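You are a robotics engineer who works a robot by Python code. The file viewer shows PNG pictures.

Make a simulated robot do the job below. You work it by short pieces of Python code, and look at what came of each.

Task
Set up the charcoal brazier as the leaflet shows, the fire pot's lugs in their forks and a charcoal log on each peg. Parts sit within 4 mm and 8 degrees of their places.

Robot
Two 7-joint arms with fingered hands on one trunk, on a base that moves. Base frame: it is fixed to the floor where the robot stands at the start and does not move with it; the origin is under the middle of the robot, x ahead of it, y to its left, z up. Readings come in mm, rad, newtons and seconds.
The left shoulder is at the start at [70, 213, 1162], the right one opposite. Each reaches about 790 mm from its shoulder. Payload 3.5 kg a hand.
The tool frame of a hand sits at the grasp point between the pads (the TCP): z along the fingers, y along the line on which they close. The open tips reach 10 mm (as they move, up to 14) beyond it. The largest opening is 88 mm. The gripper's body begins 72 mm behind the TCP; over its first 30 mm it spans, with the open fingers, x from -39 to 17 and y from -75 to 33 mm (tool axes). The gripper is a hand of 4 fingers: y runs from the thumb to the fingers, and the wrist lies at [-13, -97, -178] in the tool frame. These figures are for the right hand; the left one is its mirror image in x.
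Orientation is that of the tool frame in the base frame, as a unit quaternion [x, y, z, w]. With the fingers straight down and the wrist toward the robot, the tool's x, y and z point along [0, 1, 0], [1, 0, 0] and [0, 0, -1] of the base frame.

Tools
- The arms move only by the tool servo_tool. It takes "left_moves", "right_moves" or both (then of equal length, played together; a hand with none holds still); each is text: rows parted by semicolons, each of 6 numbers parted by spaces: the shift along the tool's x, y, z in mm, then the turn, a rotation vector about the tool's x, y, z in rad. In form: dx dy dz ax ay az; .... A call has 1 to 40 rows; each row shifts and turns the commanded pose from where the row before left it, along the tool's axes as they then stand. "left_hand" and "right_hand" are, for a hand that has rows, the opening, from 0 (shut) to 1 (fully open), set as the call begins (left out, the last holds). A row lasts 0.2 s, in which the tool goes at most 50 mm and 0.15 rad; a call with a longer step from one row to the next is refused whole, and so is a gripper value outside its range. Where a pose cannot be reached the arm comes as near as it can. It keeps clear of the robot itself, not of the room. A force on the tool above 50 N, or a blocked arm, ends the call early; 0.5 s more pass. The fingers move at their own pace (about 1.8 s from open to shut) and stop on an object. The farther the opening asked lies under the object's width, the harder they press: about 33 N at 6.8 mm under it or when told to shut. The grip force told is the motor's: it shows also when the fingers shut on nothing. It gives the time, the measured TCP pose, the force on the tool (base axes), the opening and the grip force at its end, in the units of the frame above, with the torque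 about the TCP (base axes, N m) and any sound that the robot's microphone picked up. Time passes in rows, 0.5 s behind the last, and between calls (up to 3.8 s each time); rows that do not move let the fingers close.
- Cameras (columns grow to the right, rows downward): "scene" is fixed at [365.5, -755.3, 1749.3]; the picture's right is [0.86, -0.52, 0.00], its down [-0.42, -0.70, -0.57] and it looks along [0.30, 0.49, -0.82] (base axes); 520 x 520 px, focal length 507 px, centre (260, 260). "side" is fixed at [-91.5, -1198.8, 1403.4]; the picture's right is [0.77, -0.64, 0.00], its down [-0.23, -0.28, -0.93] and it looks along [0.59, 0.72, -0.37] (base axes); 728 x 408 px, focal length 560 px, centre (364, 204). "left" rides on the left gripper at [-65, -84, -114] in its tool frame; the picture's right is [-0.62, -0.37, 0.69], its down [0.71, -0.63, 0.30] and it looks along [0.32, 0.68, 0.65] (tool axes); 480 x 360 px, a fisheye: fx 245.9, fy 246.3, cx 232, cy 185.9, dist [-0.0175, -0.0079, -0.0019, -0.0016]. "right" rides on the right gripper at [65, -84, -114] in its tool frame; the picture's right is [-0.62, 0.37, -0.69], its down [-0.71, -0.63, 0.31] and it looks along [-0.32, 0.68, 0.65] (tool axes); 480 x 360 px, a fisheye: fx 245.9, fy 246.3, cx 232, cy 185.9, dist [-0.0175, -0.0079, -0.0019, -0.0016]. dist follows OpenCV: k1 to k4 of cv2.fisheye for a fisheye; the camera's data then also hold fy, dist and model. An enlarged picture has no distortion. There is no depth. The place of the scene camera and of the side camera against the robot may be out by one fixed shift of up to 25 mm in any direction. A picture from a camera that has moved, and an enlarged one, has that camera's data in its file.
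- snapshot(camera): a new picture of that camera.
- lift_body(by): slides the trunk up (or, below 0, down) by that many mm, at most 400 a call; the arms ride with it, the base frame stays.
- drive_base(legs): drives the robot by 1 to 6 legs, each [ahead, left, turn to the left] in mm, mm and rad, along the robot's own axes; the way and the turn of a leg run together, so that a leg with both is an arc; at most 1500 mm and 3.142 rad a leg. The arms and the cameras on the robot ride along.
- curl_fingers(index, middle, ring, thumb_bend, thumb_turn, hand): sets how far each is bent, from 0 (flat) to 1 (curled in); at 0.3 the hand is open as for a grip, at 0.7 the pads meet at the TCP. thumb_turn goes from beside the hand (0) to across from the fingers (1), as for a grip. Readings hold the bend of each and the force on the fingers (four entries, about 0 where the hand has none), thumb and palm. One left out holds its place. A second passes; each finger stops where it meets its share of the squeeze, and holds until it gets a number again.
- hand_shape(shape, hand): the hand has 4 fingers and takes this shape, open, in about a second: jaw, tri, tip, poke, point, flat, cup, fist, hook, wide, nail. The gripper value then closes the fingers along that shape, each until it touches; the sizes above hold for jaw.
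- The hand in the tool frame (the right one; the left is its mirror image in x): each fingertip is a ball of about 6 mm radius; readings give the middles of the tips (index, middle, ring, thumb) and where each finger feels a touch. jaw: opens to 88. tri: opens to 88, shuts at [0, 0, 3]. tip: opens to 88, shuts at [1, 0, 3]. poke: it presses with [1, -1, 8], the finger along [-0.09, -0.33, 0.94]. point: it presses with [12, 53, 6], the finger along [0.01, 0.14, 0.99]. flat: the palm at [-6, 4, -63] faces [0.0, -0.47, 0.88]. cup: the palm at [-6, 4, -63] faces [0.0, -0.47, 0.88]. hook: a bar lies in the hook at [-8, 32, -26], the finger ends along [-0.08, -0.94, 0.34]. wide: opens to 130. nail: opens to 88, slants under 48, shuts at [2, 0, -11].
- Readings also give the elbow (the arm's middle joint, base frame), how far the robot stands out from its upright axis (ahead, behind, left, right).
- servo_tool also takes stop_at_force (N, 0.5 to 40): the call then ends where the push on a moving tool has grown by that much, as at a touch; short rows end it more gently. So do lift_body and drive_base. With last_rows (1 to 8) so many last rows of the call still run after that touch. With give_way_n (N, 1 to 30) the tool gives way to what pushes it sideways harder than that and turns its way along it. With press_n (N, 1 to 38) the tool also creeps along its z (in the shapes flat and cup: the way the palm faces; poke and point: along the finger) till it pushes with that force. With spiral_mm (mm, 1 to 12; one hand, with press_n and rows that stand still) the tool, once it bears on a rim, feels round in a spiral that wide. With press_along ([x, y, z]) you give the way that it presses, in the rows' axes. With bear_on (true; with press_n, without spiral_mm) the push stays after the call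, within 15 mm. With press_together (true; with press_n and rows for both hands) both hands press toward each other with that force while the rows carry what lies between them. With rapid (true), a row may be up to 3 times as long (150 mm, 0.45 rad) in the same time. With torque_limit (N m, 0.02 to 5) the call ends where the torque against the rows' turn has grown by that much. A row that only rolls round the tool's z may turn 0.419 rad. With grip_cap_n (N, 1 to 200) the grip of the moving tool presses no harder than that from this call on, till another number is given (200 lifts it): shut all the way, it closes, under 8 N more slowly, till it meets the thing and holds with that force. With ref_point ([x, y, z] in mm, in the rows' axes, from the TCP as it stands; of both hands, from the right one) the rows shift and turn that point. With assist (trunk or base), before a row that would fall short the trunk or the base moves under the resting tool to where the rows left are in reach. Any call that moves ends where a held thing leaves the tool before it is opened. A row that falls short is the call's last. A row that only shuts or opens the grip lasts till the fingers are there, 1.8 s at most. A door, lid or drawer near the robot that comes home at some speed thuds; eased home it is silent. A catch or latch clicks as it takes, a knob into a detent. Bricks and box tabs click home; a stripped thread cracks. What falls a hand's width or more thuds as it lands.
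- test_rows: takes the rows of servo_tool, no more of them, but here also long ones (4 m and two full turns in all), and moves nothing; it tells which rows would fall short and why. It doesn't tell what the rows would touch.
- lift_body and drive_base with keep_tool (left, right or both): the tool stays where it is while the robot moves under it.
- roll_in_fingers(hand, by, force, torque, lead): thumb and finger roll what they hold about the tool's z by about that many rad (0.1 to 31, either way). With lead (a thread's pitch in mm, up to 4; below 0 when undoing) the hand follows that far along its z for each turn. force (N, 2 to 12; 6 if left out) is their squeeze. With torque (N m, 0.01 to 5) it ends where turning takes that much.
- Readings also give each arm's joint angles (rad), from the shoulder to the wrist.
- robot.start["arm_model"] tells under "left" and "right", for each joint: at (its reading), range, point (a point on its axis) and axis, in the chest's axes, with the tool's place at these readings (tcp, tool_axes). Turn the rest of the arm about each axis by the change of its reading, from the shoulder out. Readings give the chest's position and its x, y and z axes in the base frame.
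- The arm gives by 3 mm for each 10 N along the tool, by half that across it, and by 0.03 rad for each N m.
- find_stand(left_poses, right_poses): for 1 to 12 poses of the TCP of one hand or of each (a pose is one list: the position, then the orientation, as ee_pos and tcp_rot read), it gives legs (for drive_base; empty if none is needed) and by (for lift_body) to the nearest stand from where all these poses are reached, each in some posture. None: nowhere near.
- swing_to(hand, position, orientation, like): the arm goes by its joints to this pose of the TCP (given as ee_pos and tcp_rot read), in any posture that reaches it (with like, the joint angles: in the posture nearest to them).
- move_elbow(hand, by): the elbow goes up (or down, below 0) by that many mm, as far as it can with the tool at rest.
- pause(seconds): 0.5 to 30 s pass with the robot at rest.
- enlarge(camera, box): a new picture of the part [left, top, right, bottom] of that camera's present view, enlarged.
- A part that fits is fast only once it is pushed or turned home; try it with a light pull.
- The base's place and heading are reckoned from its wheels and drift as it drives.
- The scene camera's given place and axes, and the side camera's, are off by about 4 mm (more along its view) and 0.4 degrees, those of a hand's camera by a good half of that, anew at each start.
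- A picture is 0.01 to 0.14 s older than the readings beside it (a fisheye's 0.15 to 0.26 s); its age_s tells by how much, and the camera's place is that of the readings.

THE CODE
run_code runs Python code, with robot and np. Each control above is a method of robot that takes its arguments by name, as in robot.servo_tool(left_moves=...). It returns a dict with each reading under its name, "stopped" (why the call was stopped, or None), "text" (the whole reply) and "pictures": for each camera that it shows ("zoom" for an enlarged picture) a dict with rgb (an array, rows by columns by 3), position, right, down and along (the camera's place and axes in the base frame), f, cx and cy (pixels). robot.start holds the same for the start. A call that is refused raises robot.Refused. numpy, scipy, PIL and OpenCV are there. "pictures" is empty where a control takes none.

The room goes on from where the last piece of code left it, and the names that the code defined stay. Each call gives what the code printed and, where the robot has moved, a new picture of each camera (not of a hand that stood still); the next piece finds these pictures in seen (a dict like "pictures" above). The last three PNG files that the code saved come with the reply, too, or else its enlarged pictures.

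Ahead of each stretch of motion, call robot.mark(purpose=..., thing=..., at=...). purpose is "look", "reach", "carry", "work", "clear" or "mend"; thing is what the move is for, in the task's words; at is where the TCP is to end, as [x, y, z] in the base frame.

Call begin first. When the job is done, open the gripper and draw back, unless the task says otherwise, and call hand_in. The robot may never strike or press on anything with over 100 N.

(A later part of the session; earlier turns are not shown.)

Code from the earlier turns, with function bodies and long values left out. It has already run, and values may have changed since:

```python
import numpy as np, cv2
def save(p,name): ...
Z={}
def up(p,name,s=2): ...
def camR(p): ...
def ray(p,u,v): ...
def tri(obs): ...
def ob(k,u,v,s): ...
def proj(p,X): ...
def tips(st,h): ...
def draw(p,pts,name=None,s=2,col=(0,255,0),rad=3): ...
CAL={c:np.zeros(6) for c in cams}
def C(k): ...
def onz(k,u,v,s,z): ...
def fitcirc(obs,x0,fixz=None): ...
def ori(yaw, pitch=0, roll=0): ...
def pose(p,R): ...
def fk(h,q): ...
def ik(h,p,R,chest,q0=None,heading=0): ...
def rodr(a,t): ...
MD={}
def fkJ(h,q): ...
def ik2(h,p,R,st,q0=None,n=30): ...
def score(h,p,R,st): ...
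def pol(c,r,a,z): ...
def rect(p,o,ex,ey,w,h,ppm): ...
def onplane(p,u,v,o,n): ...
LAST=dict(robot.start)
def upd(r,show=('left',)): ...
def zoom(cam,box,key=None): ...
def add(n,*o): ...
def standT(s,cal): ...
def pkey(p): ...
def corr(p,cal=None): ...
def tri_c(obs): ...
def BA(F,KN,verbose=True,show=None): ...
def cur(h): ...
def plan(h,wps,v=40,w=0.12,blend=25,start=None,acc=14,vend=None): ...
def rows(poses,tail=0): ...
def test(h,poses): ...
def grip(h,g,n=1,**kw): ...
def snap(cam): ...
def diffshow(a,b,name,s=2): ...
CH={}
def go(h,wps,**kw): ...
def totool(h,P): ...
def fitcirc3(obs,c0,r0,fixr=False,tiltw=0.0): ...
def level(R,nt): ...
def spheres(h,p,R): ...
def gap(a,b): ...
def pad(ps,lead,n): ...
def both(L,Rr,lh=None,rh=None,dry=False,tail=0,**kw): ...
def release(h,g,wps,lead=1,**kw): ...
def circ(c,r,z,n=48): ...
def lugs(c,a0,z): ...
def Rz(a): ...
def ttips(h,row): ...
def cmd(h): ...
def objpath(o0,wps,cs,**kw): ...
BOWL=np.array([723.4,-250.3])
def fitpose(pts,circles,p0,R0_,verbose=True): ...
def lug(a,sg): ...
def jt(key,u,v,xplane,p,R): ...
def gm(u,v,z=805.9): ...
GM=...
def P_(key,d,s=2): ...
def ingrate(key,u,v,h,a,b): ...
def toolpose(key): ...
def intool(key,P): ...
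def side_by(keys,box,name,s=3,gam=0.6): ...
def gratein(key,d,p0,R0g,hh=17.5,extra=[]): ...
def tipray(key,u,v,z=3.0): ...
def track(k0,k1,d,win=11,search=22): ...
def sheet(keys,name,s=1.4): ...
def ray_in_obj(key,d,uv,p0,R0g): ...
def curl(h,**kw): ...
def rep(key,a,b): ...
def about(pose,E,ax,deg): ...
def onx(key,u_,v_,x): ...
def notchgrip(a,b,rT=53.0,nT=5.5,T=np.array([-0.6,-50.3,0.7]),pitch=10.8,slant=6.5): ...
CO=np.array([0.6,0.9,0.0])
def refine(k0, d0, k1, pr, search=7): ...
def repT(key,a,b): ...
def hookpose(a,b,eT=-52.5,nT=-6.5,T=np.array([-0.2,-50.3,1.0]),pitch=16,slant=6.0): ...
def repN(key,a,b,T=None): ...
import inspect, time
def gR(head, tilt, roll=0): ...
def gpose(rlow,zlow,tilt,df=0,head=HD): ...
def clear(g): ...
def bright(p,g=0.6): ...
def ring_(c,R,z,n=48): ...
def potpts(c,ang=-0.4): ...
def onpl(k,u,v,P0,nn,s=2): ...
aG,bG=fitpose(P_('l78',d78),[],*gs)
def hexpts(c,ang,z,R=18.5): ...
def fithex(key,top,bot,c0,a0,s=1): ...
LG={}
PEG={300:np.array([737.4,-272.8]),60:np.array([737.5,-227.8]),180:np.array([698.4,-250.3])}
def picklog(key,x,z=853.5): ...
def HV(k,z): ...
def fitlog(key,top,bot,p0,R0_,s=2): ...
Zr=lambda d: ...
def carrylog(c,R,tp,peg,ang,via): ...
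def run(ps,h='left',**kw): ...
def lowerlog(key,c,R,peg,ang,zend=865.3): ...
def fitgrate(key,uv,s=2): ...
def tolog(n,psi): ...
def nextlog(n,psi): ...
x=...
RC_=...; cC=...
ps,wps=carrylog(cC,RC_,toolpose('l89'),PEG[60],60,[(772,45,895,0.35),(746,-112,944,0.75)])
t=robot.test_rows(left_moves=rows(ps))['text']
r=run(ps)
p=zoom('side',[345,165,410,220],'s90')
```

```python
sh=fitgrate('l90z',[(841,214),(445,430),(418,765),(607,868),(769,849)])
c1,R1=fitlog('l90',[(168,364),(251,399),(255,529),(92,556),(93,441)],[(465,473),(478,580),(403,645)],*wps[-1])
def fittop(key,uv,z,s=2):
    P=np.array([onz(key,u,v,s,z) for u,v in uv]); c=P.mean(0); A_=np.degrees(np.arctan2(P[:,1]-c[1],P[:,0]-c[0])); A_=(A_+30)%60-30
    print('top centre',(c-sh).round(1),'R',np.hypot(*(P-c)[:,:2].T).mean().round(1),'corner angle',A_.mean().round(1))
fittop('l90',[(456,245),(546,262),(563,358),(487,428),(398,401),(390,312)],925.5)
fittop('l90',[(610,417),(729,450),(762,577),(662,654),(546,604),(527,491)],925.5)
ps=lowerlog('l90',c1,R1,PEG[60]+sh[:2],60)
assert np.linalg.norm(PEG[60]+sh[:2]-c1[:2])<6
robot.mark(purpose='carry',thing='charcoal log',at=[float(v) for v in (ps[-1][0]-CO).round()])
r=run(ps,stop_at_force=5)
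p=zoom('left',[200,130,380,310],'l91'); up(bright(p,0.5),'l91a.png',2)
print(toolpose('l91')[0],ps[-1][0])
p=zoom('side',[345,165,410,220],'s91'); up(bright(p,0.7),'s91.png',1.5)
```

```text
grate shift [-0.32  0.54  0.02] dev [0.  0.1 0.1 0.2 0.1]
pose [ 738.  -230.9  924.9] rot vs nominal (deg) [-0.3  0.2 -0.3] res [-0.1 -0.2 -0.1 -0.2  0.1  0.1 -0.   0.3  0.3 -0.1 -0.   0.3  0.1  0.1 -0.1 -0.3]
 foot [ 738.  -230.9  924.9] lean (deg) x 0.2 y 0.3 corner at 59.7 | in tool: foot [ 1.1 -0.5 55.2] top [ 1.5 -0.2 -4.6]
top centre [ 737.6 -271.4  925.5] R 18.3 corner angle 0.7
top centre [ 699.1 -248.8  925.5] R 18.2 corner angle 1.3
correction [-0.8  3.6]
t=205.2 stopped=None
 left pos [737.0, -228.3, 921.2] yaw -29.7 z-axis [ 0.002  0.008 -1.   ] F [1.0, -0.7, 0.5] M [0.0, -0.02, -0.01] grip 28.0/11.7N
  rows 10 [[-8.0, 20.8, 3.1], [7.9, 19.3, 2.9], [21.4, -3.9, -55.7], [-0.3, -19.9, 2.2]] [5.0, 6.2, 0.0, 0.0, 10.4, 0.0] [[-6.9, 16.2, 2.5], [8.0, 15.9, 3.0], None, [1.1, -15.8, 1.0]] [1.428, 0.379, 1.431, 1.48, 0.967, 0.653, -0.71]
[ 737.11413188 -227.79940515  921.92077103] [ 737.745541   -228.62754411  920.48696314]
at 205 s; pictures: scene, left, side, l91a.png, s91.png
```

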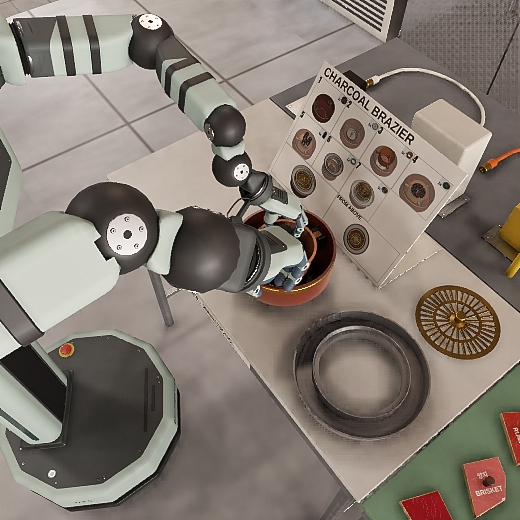

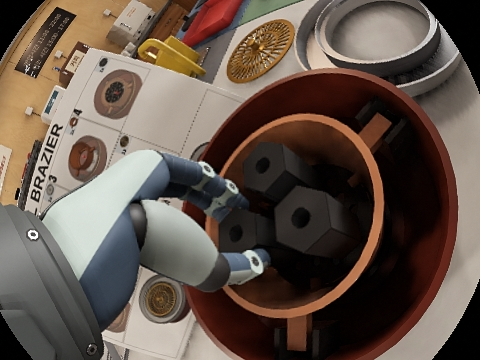

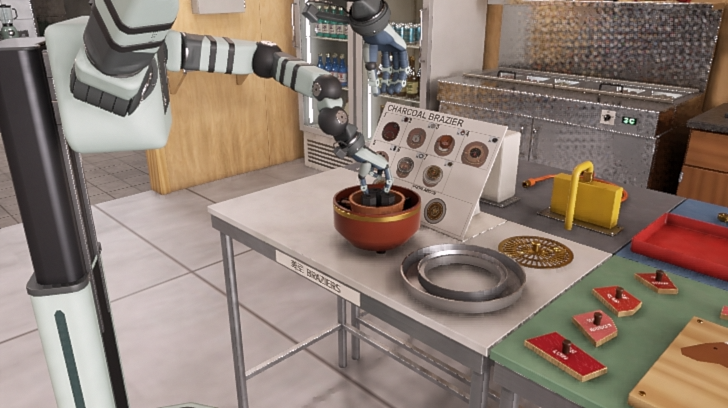

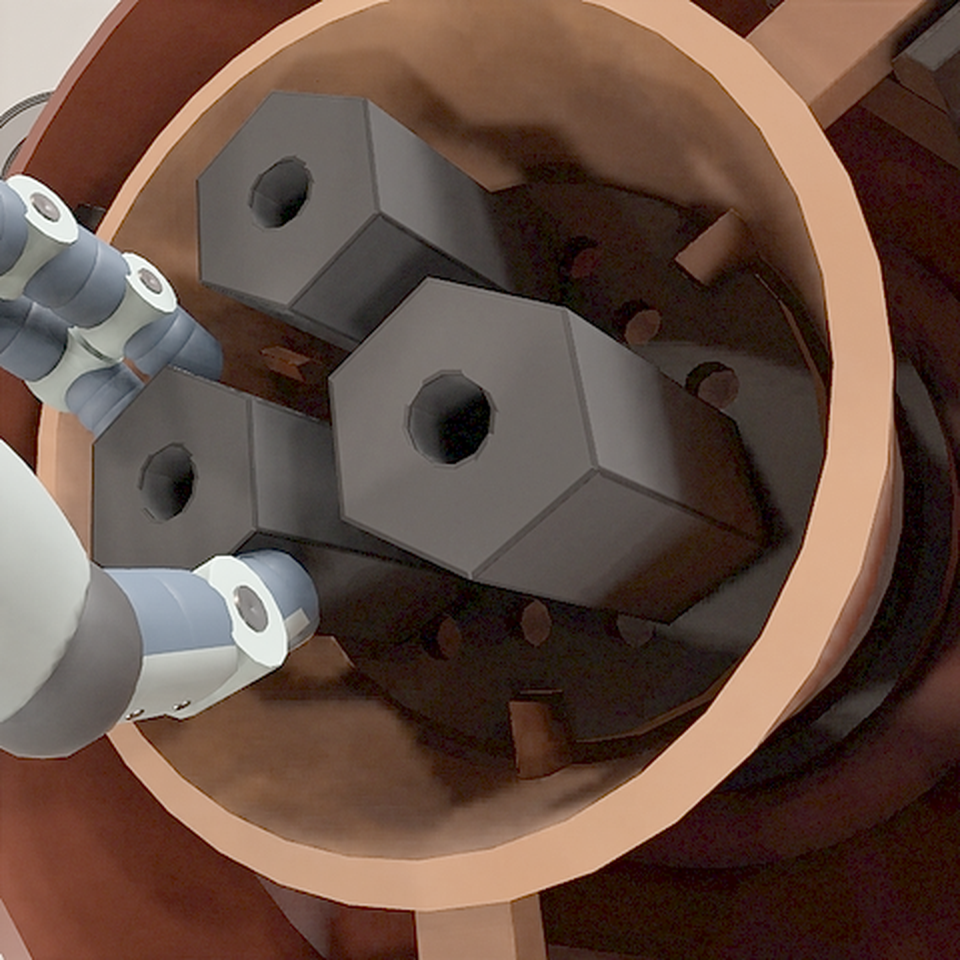

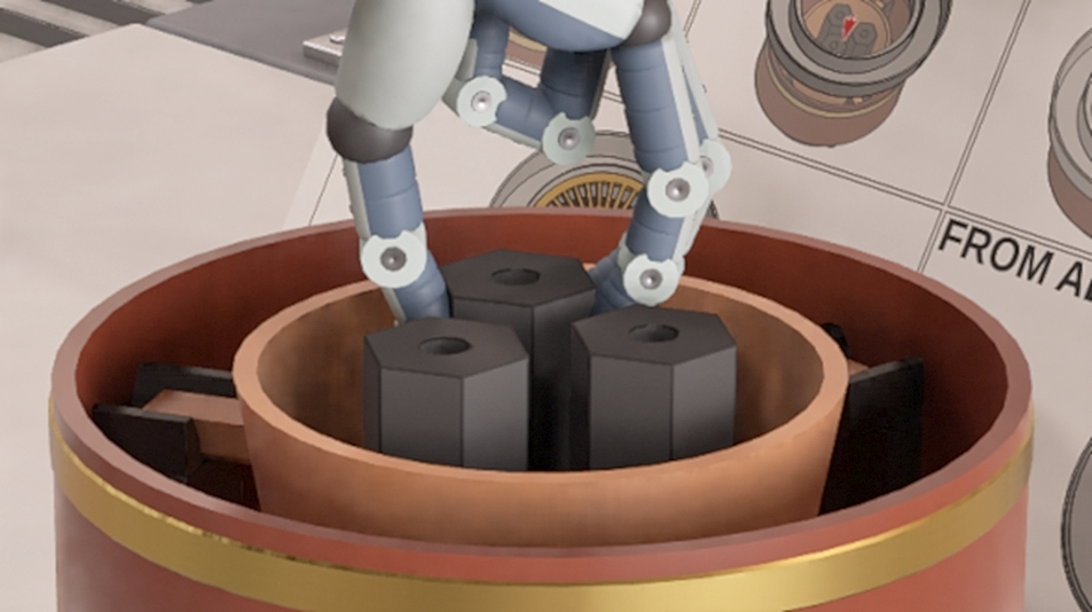

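```python
p=zoom('scene',[285,300,440,455],'c92'); up(bright(p,0.7),'c92.png',2)
p=zoom('side',[392,228,536,320],'s92'); up(bright(p,0.8),'s92.png',1.6)
rp=robot.snapshot(camera='right')['pictures']['right']; up(rp,'r92full.png',2)
print([k for k in Z])
```

```text
['leaf', 'leaf_side', 'parts', 's_bowl', 's_ring', 's_grill', 'd_parts', 'd_bowl', 'd_ring', 'l_parts', 'r_parts', 'r_bowl', 's_grate', 's_pot', 's_tray', 's_lh', 's_rh', 'd_h', 's_l1', 's_l2', 's_l3', 'l1_grate', 'l1_bowl', 'l1_leaf', 'r1_grill', 's1_lh', 's1_rh', 'l2_tray', 's2_lh', 'l2_b', 's3_lh', 'l3_tray', 'd3_tray', 'l4_tray', 's5_lh', 'd5_lh', 'l5_tray', 's6', 'd6', 'l6', 's7', 'l7', 's8', 'l8', 'l9', 'r9', 'd9', 'l10', 'r10', 'l11', 'r11', 'd11', 'l12', 'r12', 'd12', 'l13', 'r13', 'd13', 'l14', 'r14', 's14', 'l15', 's15', 's15b', 'd15', 'r15', 'l16', 's16', 'l17', 's17', 'l18', 's18', 'l19', 's19', 'd19', 's20', 'l20', 'l21', 's21', 'l22', 's22', 'd22', 'l22b', 'l23', 'l24', 's24', 'l25', 'l26', 's26', 'l27', 's27', 'r27', 'l28', 's28', 's29', 'l29', 'd29', 'l30', 's30', 'l31', 's31', 'l32', 'l33', 's33', 'l34', 's34', 'l35', 's35', 'l36', 'l37', 'l38', 's38', 'l39', 's39', 'l40', 'l41', 'l42', 'l43', 'l44', 's44', 'l45', 's45', 'l46', 's46', 'l47', 's47', 'l48', 's48', 'l49', 's49', 'l50', 'l51', 's51', 'l52', 's52', 'l53', 's53', 's_edge', 's_edge2', 'd_edge', 'l54', 'l55', 'l56', 'l57', 'd57', 'l58', 'd58', 'l59', 'd59', 'l60', 'l61', 'd61', 'l62', 'd62', 'l63', 'l70', 'l71', 'l72', 'l73', 'l74', 'l74w', 'l74r1', 'l74r2', 'l75', 'l75w', 'l75r1', 'l75r2', 'l76', 'l76r1', 'l77', 'l78', 'c78A', 'c78B', 'c78C', 'l80', 'l81', 'l82', 'l82z', 'l83', 'l84', 'l85', 'l86', 'l86z', 'l86w', 's86', 'l87', 'l88', 'l89', 'l90', 'l90z', 's90', 'l91', 's91', 'c92', 's92']
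at 205 s; pictures: c92.png, s92.png, r92full.png
```

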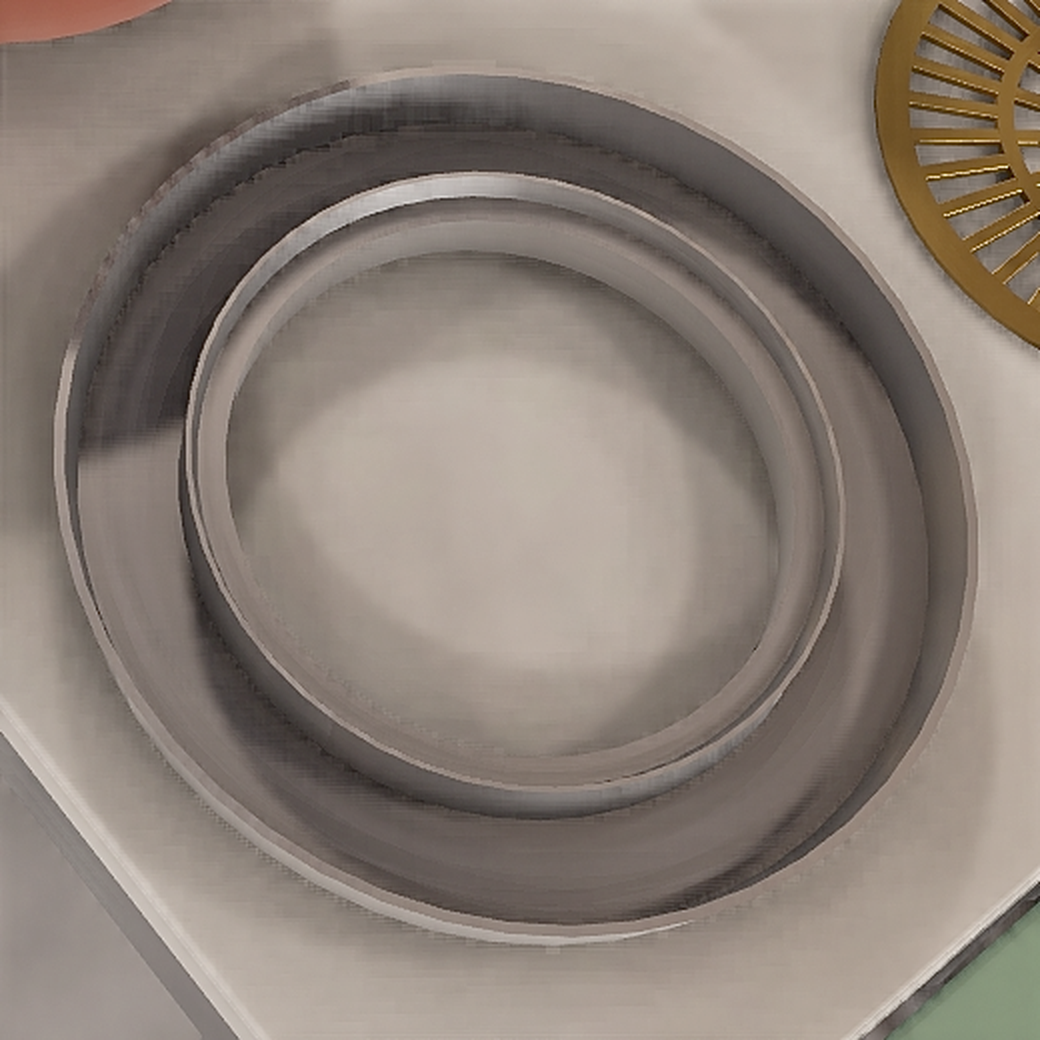

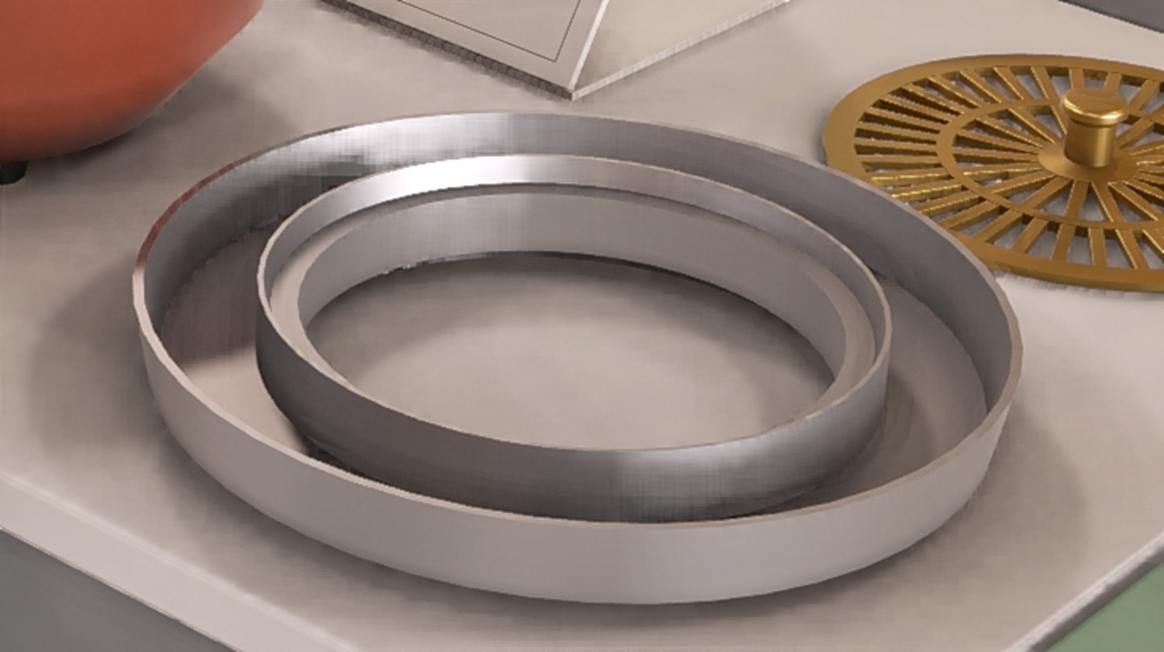

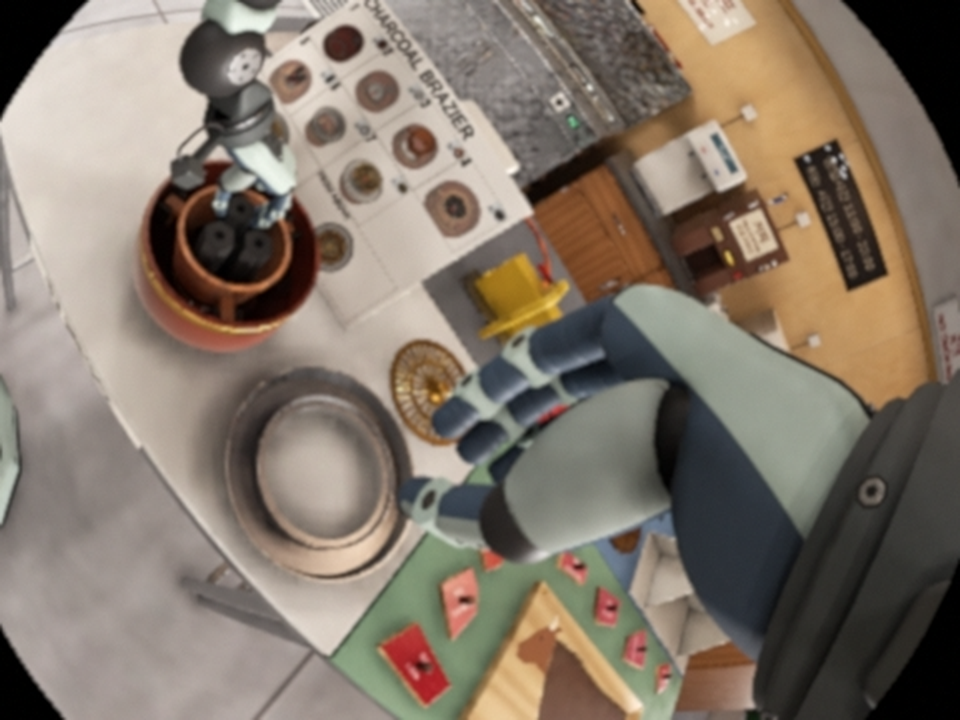

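```python
p=zoom('scene',[315,145,385,215],'c92l'); up(p,'c92l.png',2)
p=zoom('scene',[280,155,330,205],'c92m'); up(p,'c92m.png',1.5)
p=zoom('side',[395,240,460,277],'s92a'); up(bright(p,0.8),'s92a.png',1.6)
```

```text
at 205 s; pictures: c92l.png, c92m.png, s92a.png
```

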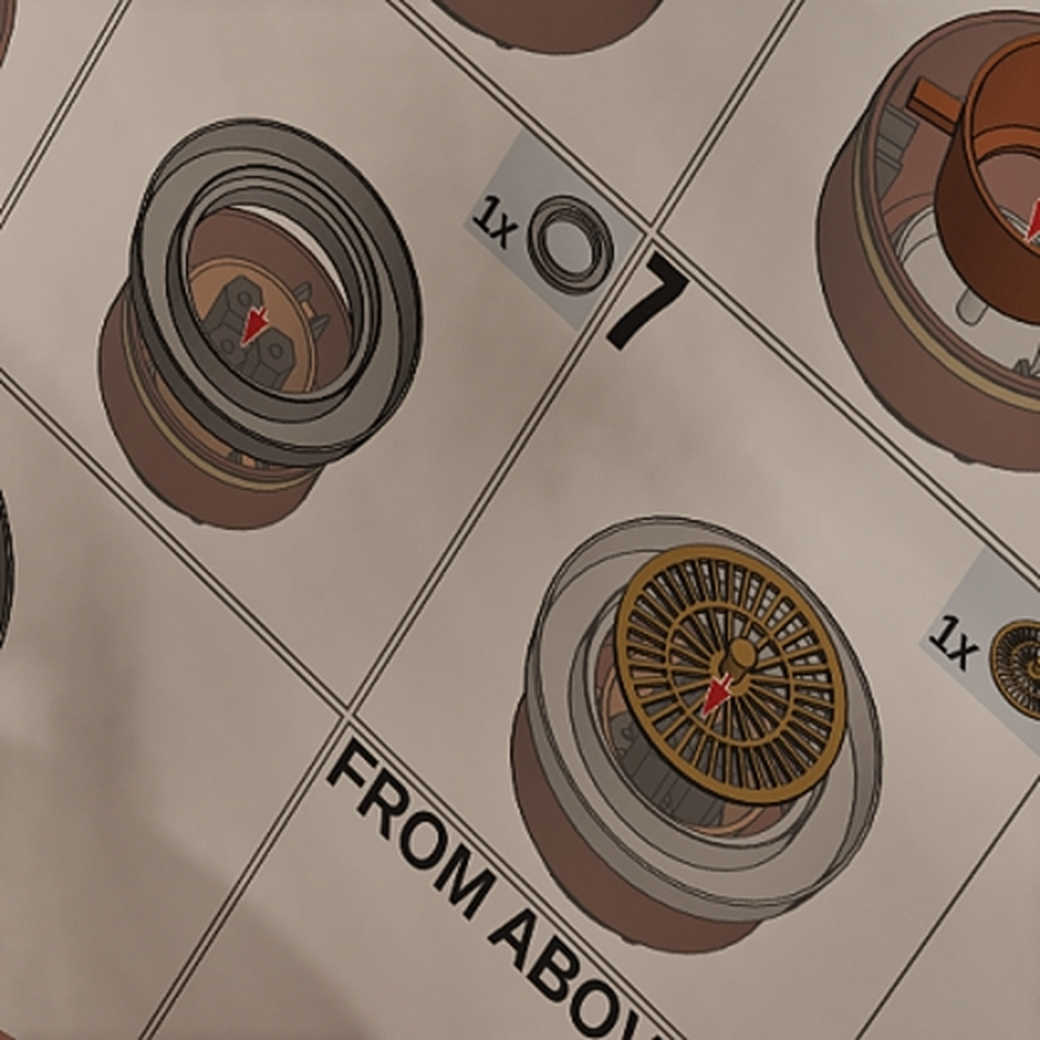

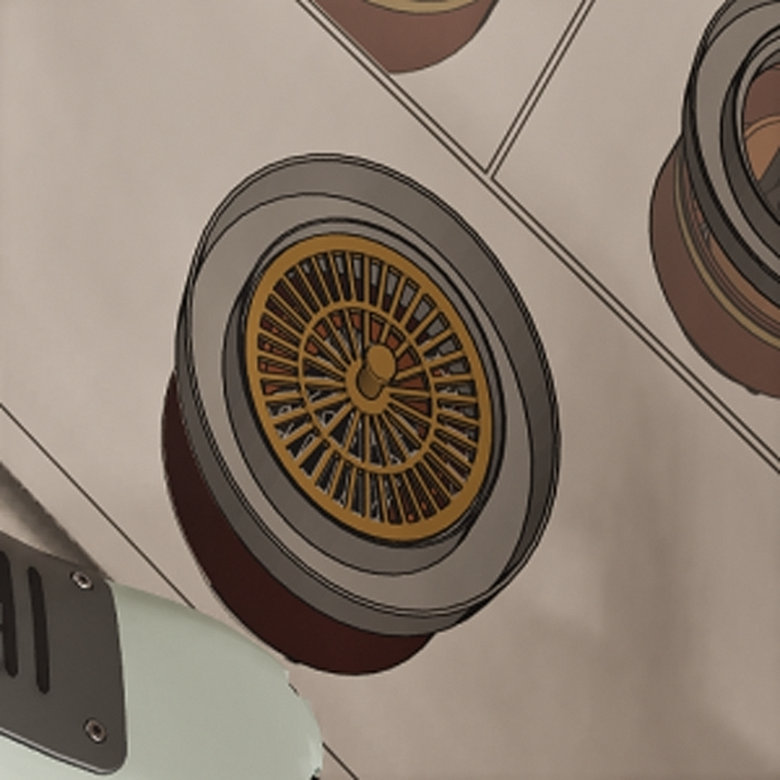

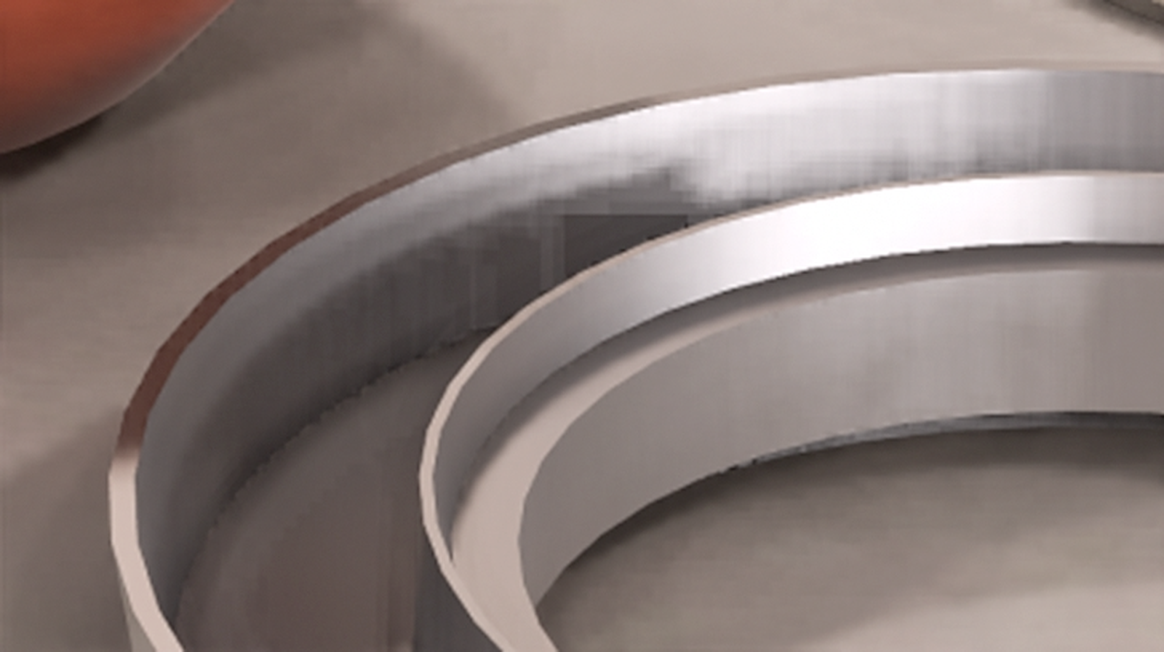

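```python
RING=np.array([724.,-523.]); GRILL=np.array([973,-534.6])
def ringpts(c,dz=0,n=72):
    return np.r_[ring_(c,128.6,834+dz,n),ring_(c,92,835.6+dz,n),ring_(c,80,827+dz,n),ring_(c,80,808+dz,n),ring_(c,92,811+dz,n),ring_(c,124,808+dz,n)]
draw(bright(C('c92'),0.7),ringpts(RING),'c92o.png',2,rad=2); draw(bright(C('s92'),0.8),ringpts(RING),'s92o.png',1.6,rad=2)
print({k:(v if k!='pn' else len(v)) for k,v in CAL.items()})
qL=np.array(LAST['left_joint angles']); qR=np.array(LAST['right_joint angles']); print(qL,qR,MD['right']['lo'],MD['right']['hi'],MD['right']['at'])
t0=time.time()
def score(st,al,verbose=False):
    out=[]
    for h,sg in (('left',1),('right',-1)):
        q=MD[h]['at'].copy(); u=np.array([-np.sin(np.radians(al)),np.cos(np.radians(al))])*sg
        for c,z in ((RING,823),(RING,955),(BOWL,955),(BOWL,930)):
            q,e,mg,P=ik2(h,np.r_[c+86*u,z],ori(al-90*sg),st,q,30); out.append(mg-e/20)
            if verbose: print(h,z,q.round(2),round(e,1),round(mg,2),P[3].round())
    return min(out)
res=[]
for x_ in (250,290):
  for y_ in (-340,-390,-440):
    for z_ in (1162,1260):
      for hd in (-15,0):
        for al in (hd-15,hd,hd+15):
            res.append((round(score((x_,y_,z_,hd),al),2),x_,y_,z_,hd,al))
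res.sort(reverse=True); print(res[:25]); print(time.time()-t0)
```

```text
{'scene': array([ 0.00815108, -0.00189313, -0.00263648,  0.57470465, -3.0520124 ,  0.88570669]), 'side': array([ 0.00164615, -0.00055515, -0.00128279, -0.6028982 ,  2.44970374, -6.43522915]), 'left': array([ 0.00268344,  0.00102635,  0.00296804,  1.43681891, -1.75046906,  0.3407547 ]), 'right': array([-0.00095507, -0.00087951,  0.00009251, -2.27286239,  0.35981056,  2.40111376]), 'shift': array([-2.36078999, 11.66806874, -9.28604615]), 'stands': {0: array([ 1.75844406, -0.15797696, -0.00217556])}, 'pn': 9}
[ 1.428  0.379  1.431  1.48   0.967  0.653 -0.71 ] [ 2.669  0.89   0.75   1.803  0.81  -0.513 -1.215] [-1.15192 -0.40143 -2.56563  0.03491 -1.46608 -2.00713 -3.00197] [2.96706 2.56563 2.56563 2.51327 1.46608 2.00713 3.00197] [ 2.52305  0.86027  0.77824  2.06734  0.98629  0.07575 -0.46635]
[(np.float64(0.63), 290, -390, 1162, 0, 0), (np.float64(0.58), 250, -390, 1162, 0, 0), (np.float64(0.54), 290, -390, 1260, 0, 0), (np.float64(0.53), 290, -340, 1162, -15, -15), (np.float64(0.53), 290, -340, 1162, -15, -30), (np.float64(0.53), 290, -440, 1162, 0, 0), (np.float64(0.52), 250, -440, 1162, 0, -15), (np.float64(0.5), 290, -390, 1260, 0, 15), (np.float64(0.49), 290, -340, 1162, 0, 0), (np.float64(0.49), 290, -440, 1260, 0, -15), (np.float64(0.49), 250, -340, 1162, 0, 15), (np.float64(0.49), 250, -340, 1162, -15, -30), (np.float64(0.49), 250, -390, 1162, 0, 15), (np.float64(0.48), 290, -340, 1260, -15, -30), (np.float64(0.48), 250, -390, 1260, 0, 0), (np.float64(0.48), 250, -440, 1162, 0, 0), (np.float64(0.47), 290, -340, 1260, -15, -15), (np.float64(0.47), 290, -440, 1260, 0, 0), (np.float64(0.47), 250, -340, 1162, -15, -15), (np.float64(0.46), 290, -390, 1162, 0, 15), (np.float64(0.46), 250, -440, 1260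, 0, -15), (np.float64(0.45), 290, -340, 1260, 0, 15), (np.float64(0.45), 290, -390, 1162, 0, -15), (np.float64(0.45), 250, -390, 1162, 0, -15), (np.float64(0.44), 250, -340, 1162, 0, 0)]
7.217998743057251
at 205 s; pictures: c92o.png, s92o.png
```

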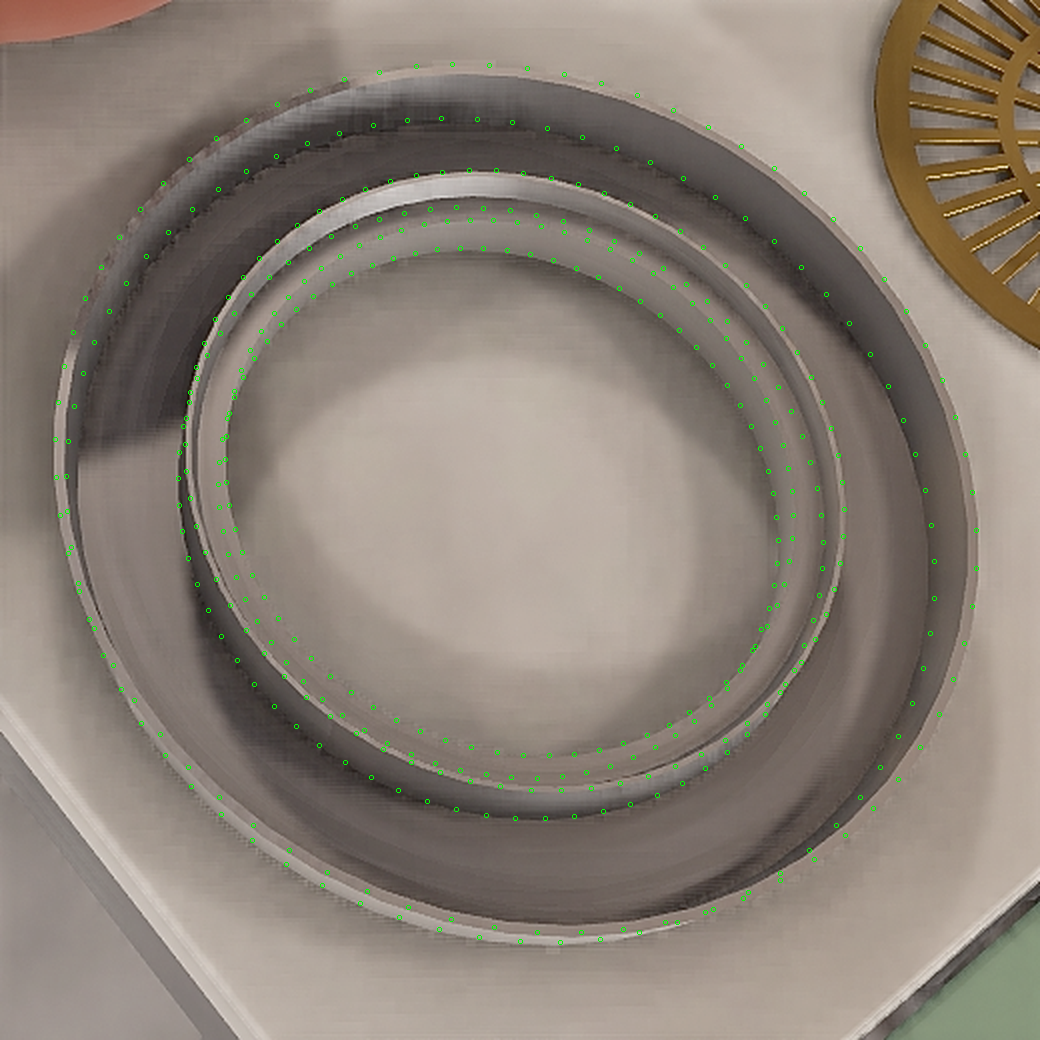

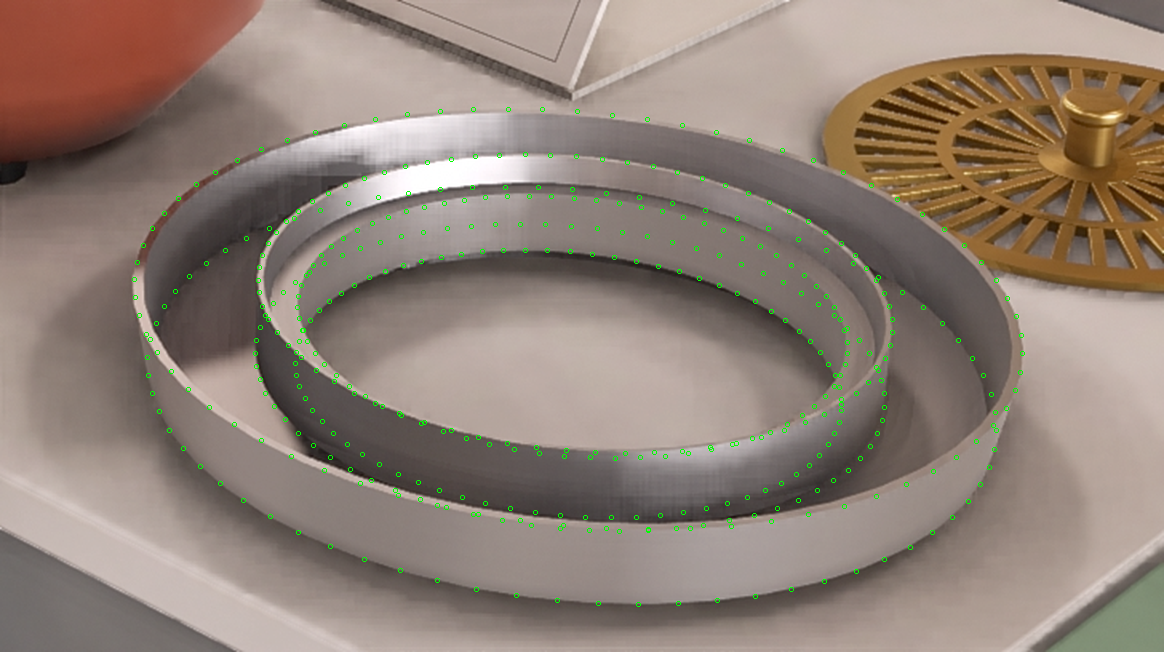

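```python
for z_ in (1162,1210,1260):
    st=(290,-390,z_,0); print('chest',z_,'ring',round(score(st,0),2))
    for ps_ in (-15,0,15,30,45,60,90):
        o=[ik2('right',np.r_[c,z],ori(ps_),st,None,40) for c,z in ((GRILL,818),(GRILL,900),(BOWL,990),(BOWL,950))]
        print('  grill psi',ps_,[(round(float(x[1]),1),round(float(x[2]),2)) for x in o])
score((290,-390,1162,0),0,True)
print(LAST['robot x, y, heading'],LAST['chest position'],LAST['stands out'])
B0=np.array(LAST['robot x, y, heading']); B1=np.array([290,-390,0.])
def before(p,psi):  # pose before the drive that rides to (p,psi)
    d=np.array(p[:2])-B1[:2]; c,s=np.cos(B0[2]-B1[2]),np.sin(B0[2]-B1[2])
    return np.r_[B0[:2]+np.array([[c,-s],[s,c]])@d,p[2]],ori(psi+np.degrees(B0[2]-B1[2]))
TL=before([724,-437+0,985],-90); TR=before([724,-609,985],90); print(TL[0],TR[0])
pL,rL=cur('left'); pR,rR=cur('right')
L=plan('left',[(pL+[0,0,30],None),(np.array([700,-240,975.]),ori(-45)),TL],v=40,w=0.13); Rr=plan('right',[TR],v=40,w=0.13)
n=max(len(L),len(Rr))-1; print(len(L),len(Rr))
both(pad(L,0,n),pad(Rr,0,n),dry=True)
```

```text
chest 1162 ring 0.63
  grill psi -15 [(0.0, 0.29), (0.0, 0.45), (49.8, 0.0), (58.5, 0.0)]
  grill psi 0 [(0.0, 0.39), (0.0, 0.54), (0.0, 0.01), (5.6, 0.0)]
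  grill psi 15 [(0.0, 0.39), (0.0, 0.54), (0.0, 0.14), (0.0, 0.12)]
  grill psi 30 [(0.0, 0.29), (0.0, 0.46), (0.0, 0.27), (0.0, 0.25)]
  grill psi 45 [(0.0, 0.07), (0.0, 0.31), (0.0, 0.37), (0.0, 0.36)]
  grill psi 60 [(11.8, -0.01), (0.0, -0.01), (0.0, 0.44), (0.0, 0.42)]
  grill psi 90 [(65.3, -0.37), (49.4, -0.39), (0.0, 0.45), (0.0, 0.43)]
chest 1210 ring 0.59
  grill psi -15 [(0.0, 0.09), (0.0, 0.37), (60.3, 0.0), (68.6, 0.0)]
  grill psi 0 [(0.0, 0.23), (0.0, 0.47), (7.2, 0.0), (13.7, 0.0)]
  grill psi 15 [(0.0, 0.22), (0.0, 0.47), (0.0, 0.12), (0.0, 0.11)]
  grill psi 30 [(0.0, 0.09), (0.0, 0.38), (0.0, 0.25), (0.0, 0.24)]
  grill psi 45 [(50.6, -0.26), (0.0, 0.2), (0.0, 0.35), (0.0, 0.34)]
  grill psi 60 [(29.9, -0.47), (2.3, -0.39), (0.0, 0.42), (0.0, 0.41)]
  grill psi 90 [(78.7, -0.36), (57.5, -0.38), (0.0, 0.43), (0.0, 0.41)]
chest 1260 ring 0.54
  grill psi -15 [(0.0, -0.2), (0.0, 0.23), (70.5, 0.0), (77.0, 0.0)]
  grill psi 0 [(0.0, -0.09), (0.0, 0.34), (14.7, 0.0), (15.9, 0.0)]
  grill psi 15 [(0.0, -0.15), (0.0, 0.34), (0.0, 0.1), (0.0, 0.11)]
  grill psi 30 [(9.9, -0.47), (0.0, 0.24), (0.0, 0.24), (0.0, 0.24)]
  grill psi 45 [(28.9, -0.47), (0.0, -0.03), (0.0, 0.34), (0.0, 0.33)]
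  grill psi 60 [(49.1, -0.47), (19.5, -0.47), (0.0, 0.4), (0.0, 0.39)]
  grill psi 90 [(107.9, -0.38), (69.5, -0.37), (0.0, 0.4), (0.0, 0.38)]
left 823 [ 1.72  0.23  0.89  1.63  0.27 -0.19 -1.65] 0.0 0.63 [ 649. -132. 1188.]
left 955 [ 2.    0.32  1.05  1.77  0.43 -0.35 -1.49] 0.0 0.72 [ 625. -109. 1269.]
left 955 [ 2.25  0.96  0.69  1.85  0.62 -0.69 -2.09] 0.0 0.67 [ 513.   55. 1261.]
left 930 [ 2.2   0.95  0.66  1.84  0.56 -0.65 -2.11] 0.0 0.67 [ 520.   53. 1254.]
right 823 [ 1.95  0.8   0.49  1.73  0.19 -0.54 -2.11] 0.0 0.78 [ 566. -805. 1219.]
right 955 [ 2.3   0.92  0.6   1.86  0.52 -0.69 -2.04] 0.0 0.65 [ 516. -827. 1273.]
right 955 [ 2.02  0.28  1.01  1.76  0.38 -0.35 -1.45] 0.0 0.68 [ 624. -662. 1275.]
right 930 [ 1.97  0.27  0.98  1.75  0.36 -0.31 -1.48] 0.0 0.67 [ 631. -658. 1261.]
[185.9, -43.7, -0.444] [191.9, -43.7, 1259.3] [628.0, 265.0, 362.0, 509.0]
[ 557.63056404 -272.56980526  985.        ] [ 483.74709466 -427.89280082  985.        ]
17 12
16 rows; gaps [262, 253, 231, 213, 200, 194, 194, 178, 162, 149, 134, 121, 110, 100, 93, 89, 88]
every row is in reach
left fingertips at the last pose, as now bent (base frame): [[543.0, -288.0, 981.0], [557.0, -293.0, 981.0], [579.0, -278.0, 1039.0], [567.0, -255.0, 982.0]]
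right fingertips at the last pose, as now bent (base frame): [[487.0, -413.0, 982.0], [498.0, -419.0, 982.0], [511.0, -425.0, 985.0], [478.0, -441.0, 983.0]]
at 205 s; pictures: scene, side
```

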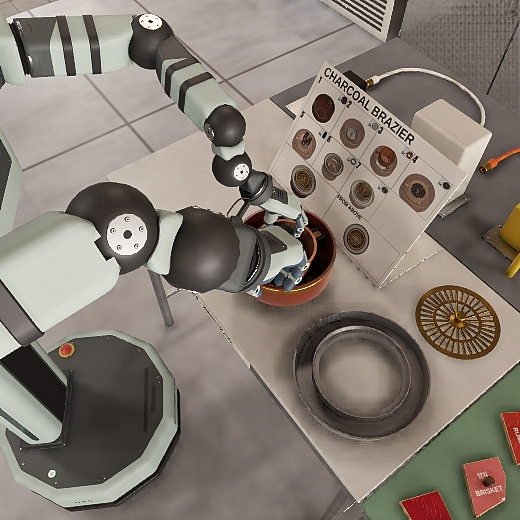

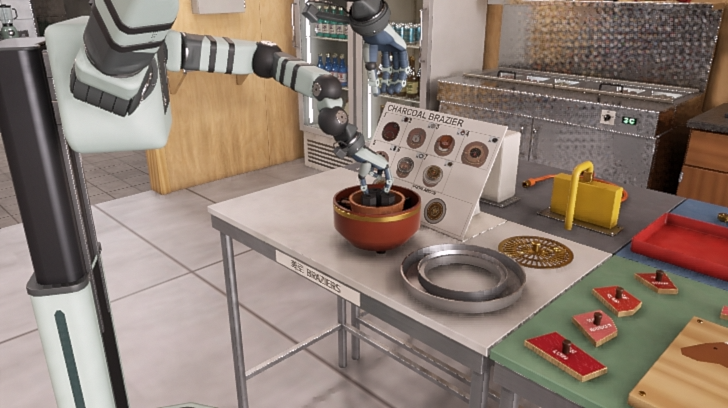

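```python
p0,r0=cur('left'); up_=(p0+[0,0,22],r0)
robot.mark(purpose='clear',thing='charcoal log',at=[float(v) for v in up_[0].round()])
ps=plan('left',[up_],v=14,acc=12); ps=[ps[0]]*2+ps
r=run(ps,left_hand=0.46)
assert r['stopped'] is None and max(r['left_finger forces'])<1 and abs(r['left_ft_force'][2])<2.5
p=zoom('left',[200,130,400,330],'l93'); up(bright(p,0.55),'l93a.png',2)
robot.mark(purpose='reach',thing='steel ring',at=[724,-437,885])
r=upd(robot.hand_shape(shape='tri',hand='right'),('right',))
pL,rL=cur('left'); pR,rR=cur('right')
L=plan('left',[(pL+[-8,-2,22],None),(np.array([690,-240,982.]),ori(-48)),TL],v=40,w=0.13); Rr=plan('right',[TR],v=30,w=0.1)
n=max(len(L),len(Rr))-1; print(len(L),len(Rr))
a_=dict(left_moves=rows(pad(L,0,n)),right_moves=rows(pad(Rr,0,n))); t=robot.test_rows(**a_)['text']; assert 'every row is in reach' in t
r=both(pad(L,0,n),pad(Rr,0,n),lh=0.33,rh=0.33)
print(r['left_joint angles'],r['right_joint angles'],r['stands out'],r['left_elbow'],r['right_elbow'],r['robot x, y, heading'])
```

```text
t=207.5 stopped=None
 left pos [737.8, -228.3, 942.9] yaw -29.6 z-axis [ 0.004  0.009 -1.   ] F [0.3, -0.2, 0.1] M [0.03, -0.02, -0.02] grip 40.4/0.1N
  rows 5 [[-6.7, 26.8, 3.5], [7.8, 27.2, 3.2], [21.1, -6.0, -47.5], [0.5, -27.1, 3.7]] [0.1, 0.0, 0.1, 0.0, 0.0, 0.0] None [1.452, 0.386, 1.478, 1.503, 1.042, 0.644, -0.682]
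t=208.4 stopped=None
 right pos [539.8, -470.9, 1224.2] yaw 15.2 z-axis [ 0.004  0.002 -1.   ] F [0.1, -0.5, -0.3] M [0.0, -0.02, 0.03] grip 80.9/0.0N
17 13
t=212.7 stopped=None
 left pos [559.4, -273.2, 986.0] yaw -115.2 z-axis [ 0.001 -0.006 -1.   ] F [0.1, -0.5, 0.2] M [0.0, -0.01, 0.0] grip 27.1/0.0N
 right pos [485.0, -428.2, 985.6] yaw 64.6 z-axis [-0.    -0.002 -1.   ] F [-0.2, 0.2, 0.4] M [-0.03, 0.03, 0.01] grip 30.3/0.1N
   left err [ 1.8 -0.6  1. ] [-0.36 -0.04  0.26] tips [[-7.1, 20.2, 4.9], [7.1, 19.2, 3.1], [21.1, -6.0, -47.5], [0.1, -20.6, 3.7]] [0.0, 0.0, 0.0, 0.0, 0.0, 0.1]
   right err [ 1.3 -0.3  0.6] [-0.11  0.03  0.01] tips [[6.6, 20.1, 2.7], [-6.6, 20.9, 2.7], [-20.8, -5.8, -46.5], [-0.2, -20.9, 1.7]] [0.0, 0.1, 0.1, 0.1, 0.0, 0.0]
[1.541, 0.384, 1.456, 1.716, 0.812, -0.103, -1.792] [2.157, 0.895, 0.52, 1.852, 0.372, -0.581, -2.091] [495.0, 265.0, 356.0, 514.0] [634.4, 77.2, 1246.2] [223.0, -539.2, 1349.1] [185.9, -43.7, -0.444]
at 213 s; pictures: scene, right, left, side, l93a.png
```

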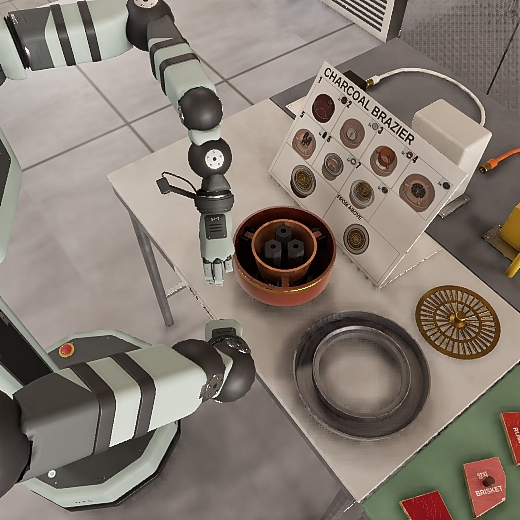

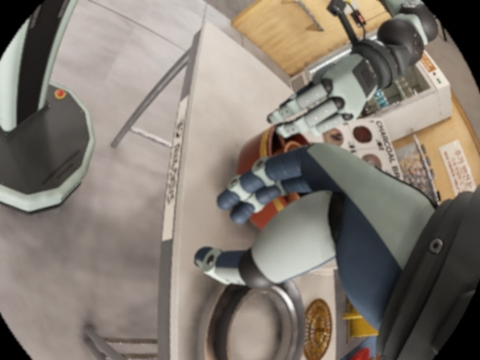

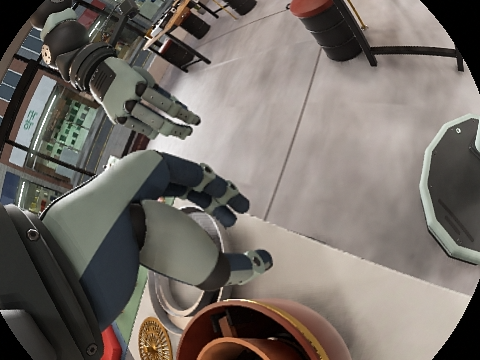

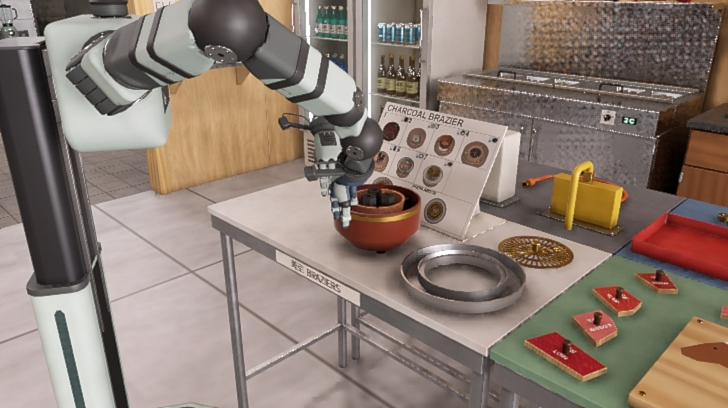

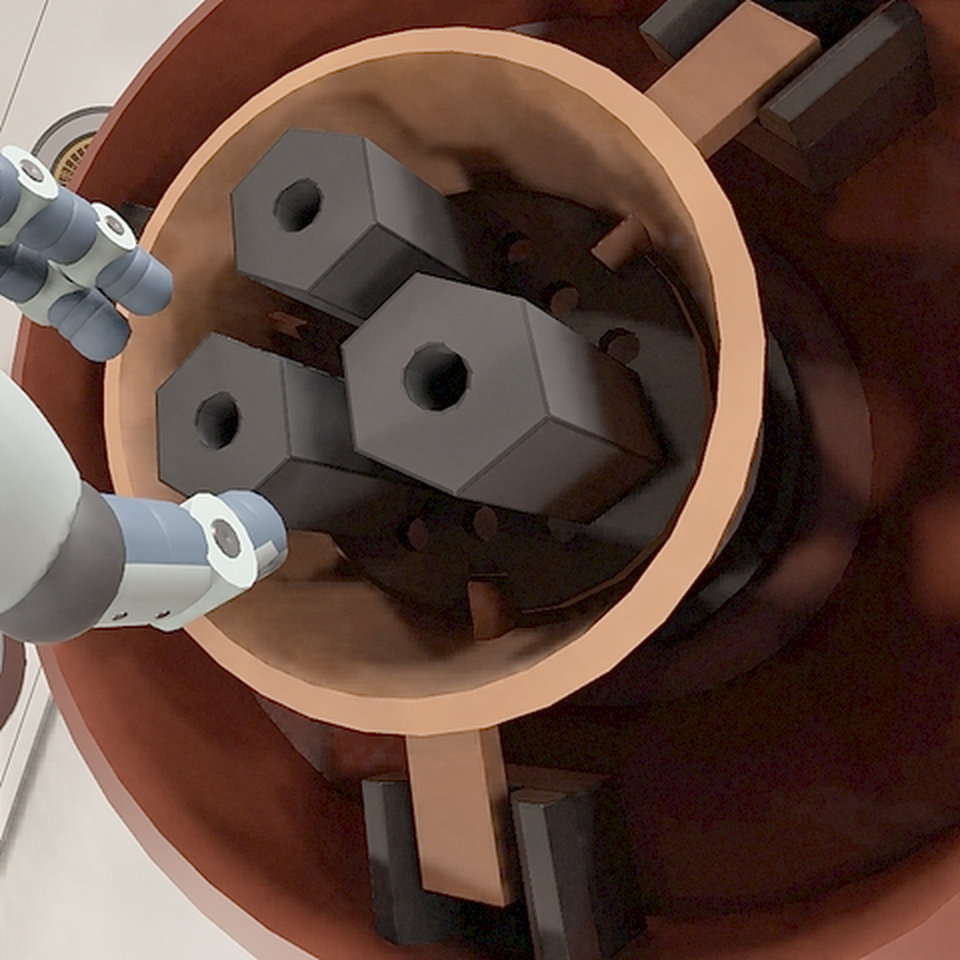

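```python
p=zoom('scene',[228,198,344,314],'c94'); 
im=draw(bright(C('c94'),0.55),np.r_[ring_(BOWL,105,915),ring_([724,-250.3],65.3,915.6),[np.r_[PEG[k],925.5] for k in PEG]],'c94o.png',2,rad=2)
B0=np.array(LAST['robot x, y, heading']); d=B1[:2]-B0[:2]; ph=B1[2]-B0[2]; A_=-(B0[2]+ph/2)
leg=np.array([[np.cos(A_),-np.sin(A_)],[np.sin(A_),np.cos(A_)]])@d*(ph/2)/np.sin(ph/2); print(leg,ph)
robot.mark(purpose='reach',thing='steel ring',at=[724,-437,985])
r=upd(robot.drive_base(legs=[[float(leg[0]),float(leg[1]),float(ph)]]),('left','right')); STAND=2; CH.clear()
print(r['robot x, y, heading'],r['chest position'])
for l in r['text'].split('\n'):
    if not any(l.startswith(x) for x in ('left','right','clock','trunk','robot x','stands out','chest','at ')): print('  >',l)
```

```text
[ 179.26279981 -317.4820036 ] 0.444
t=215.6 stopped=None
 left pos [729.2, -437.4, 985.3] yaw -89.5 z-axis [ 0.004 -0.004 -1.   ] F [0.4, -0.3, -0.1] M [-0.01, 0.03, 0.02] grip 27.1/0.1N
 right pos [728.0, -608.2, 984.9] yaw 90.0 z-axis [-0.002 -0.002 -1.   ] F [0.9, -0.8, 0.7] M [-0.02, -0.02, -0.03] grip 30.3/0.1N
[292.7, -385.9, 0.003] [299.8, -388.7, 1261.6]
at 216 s; pictures: scene, right, left, side, c94o.png
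```

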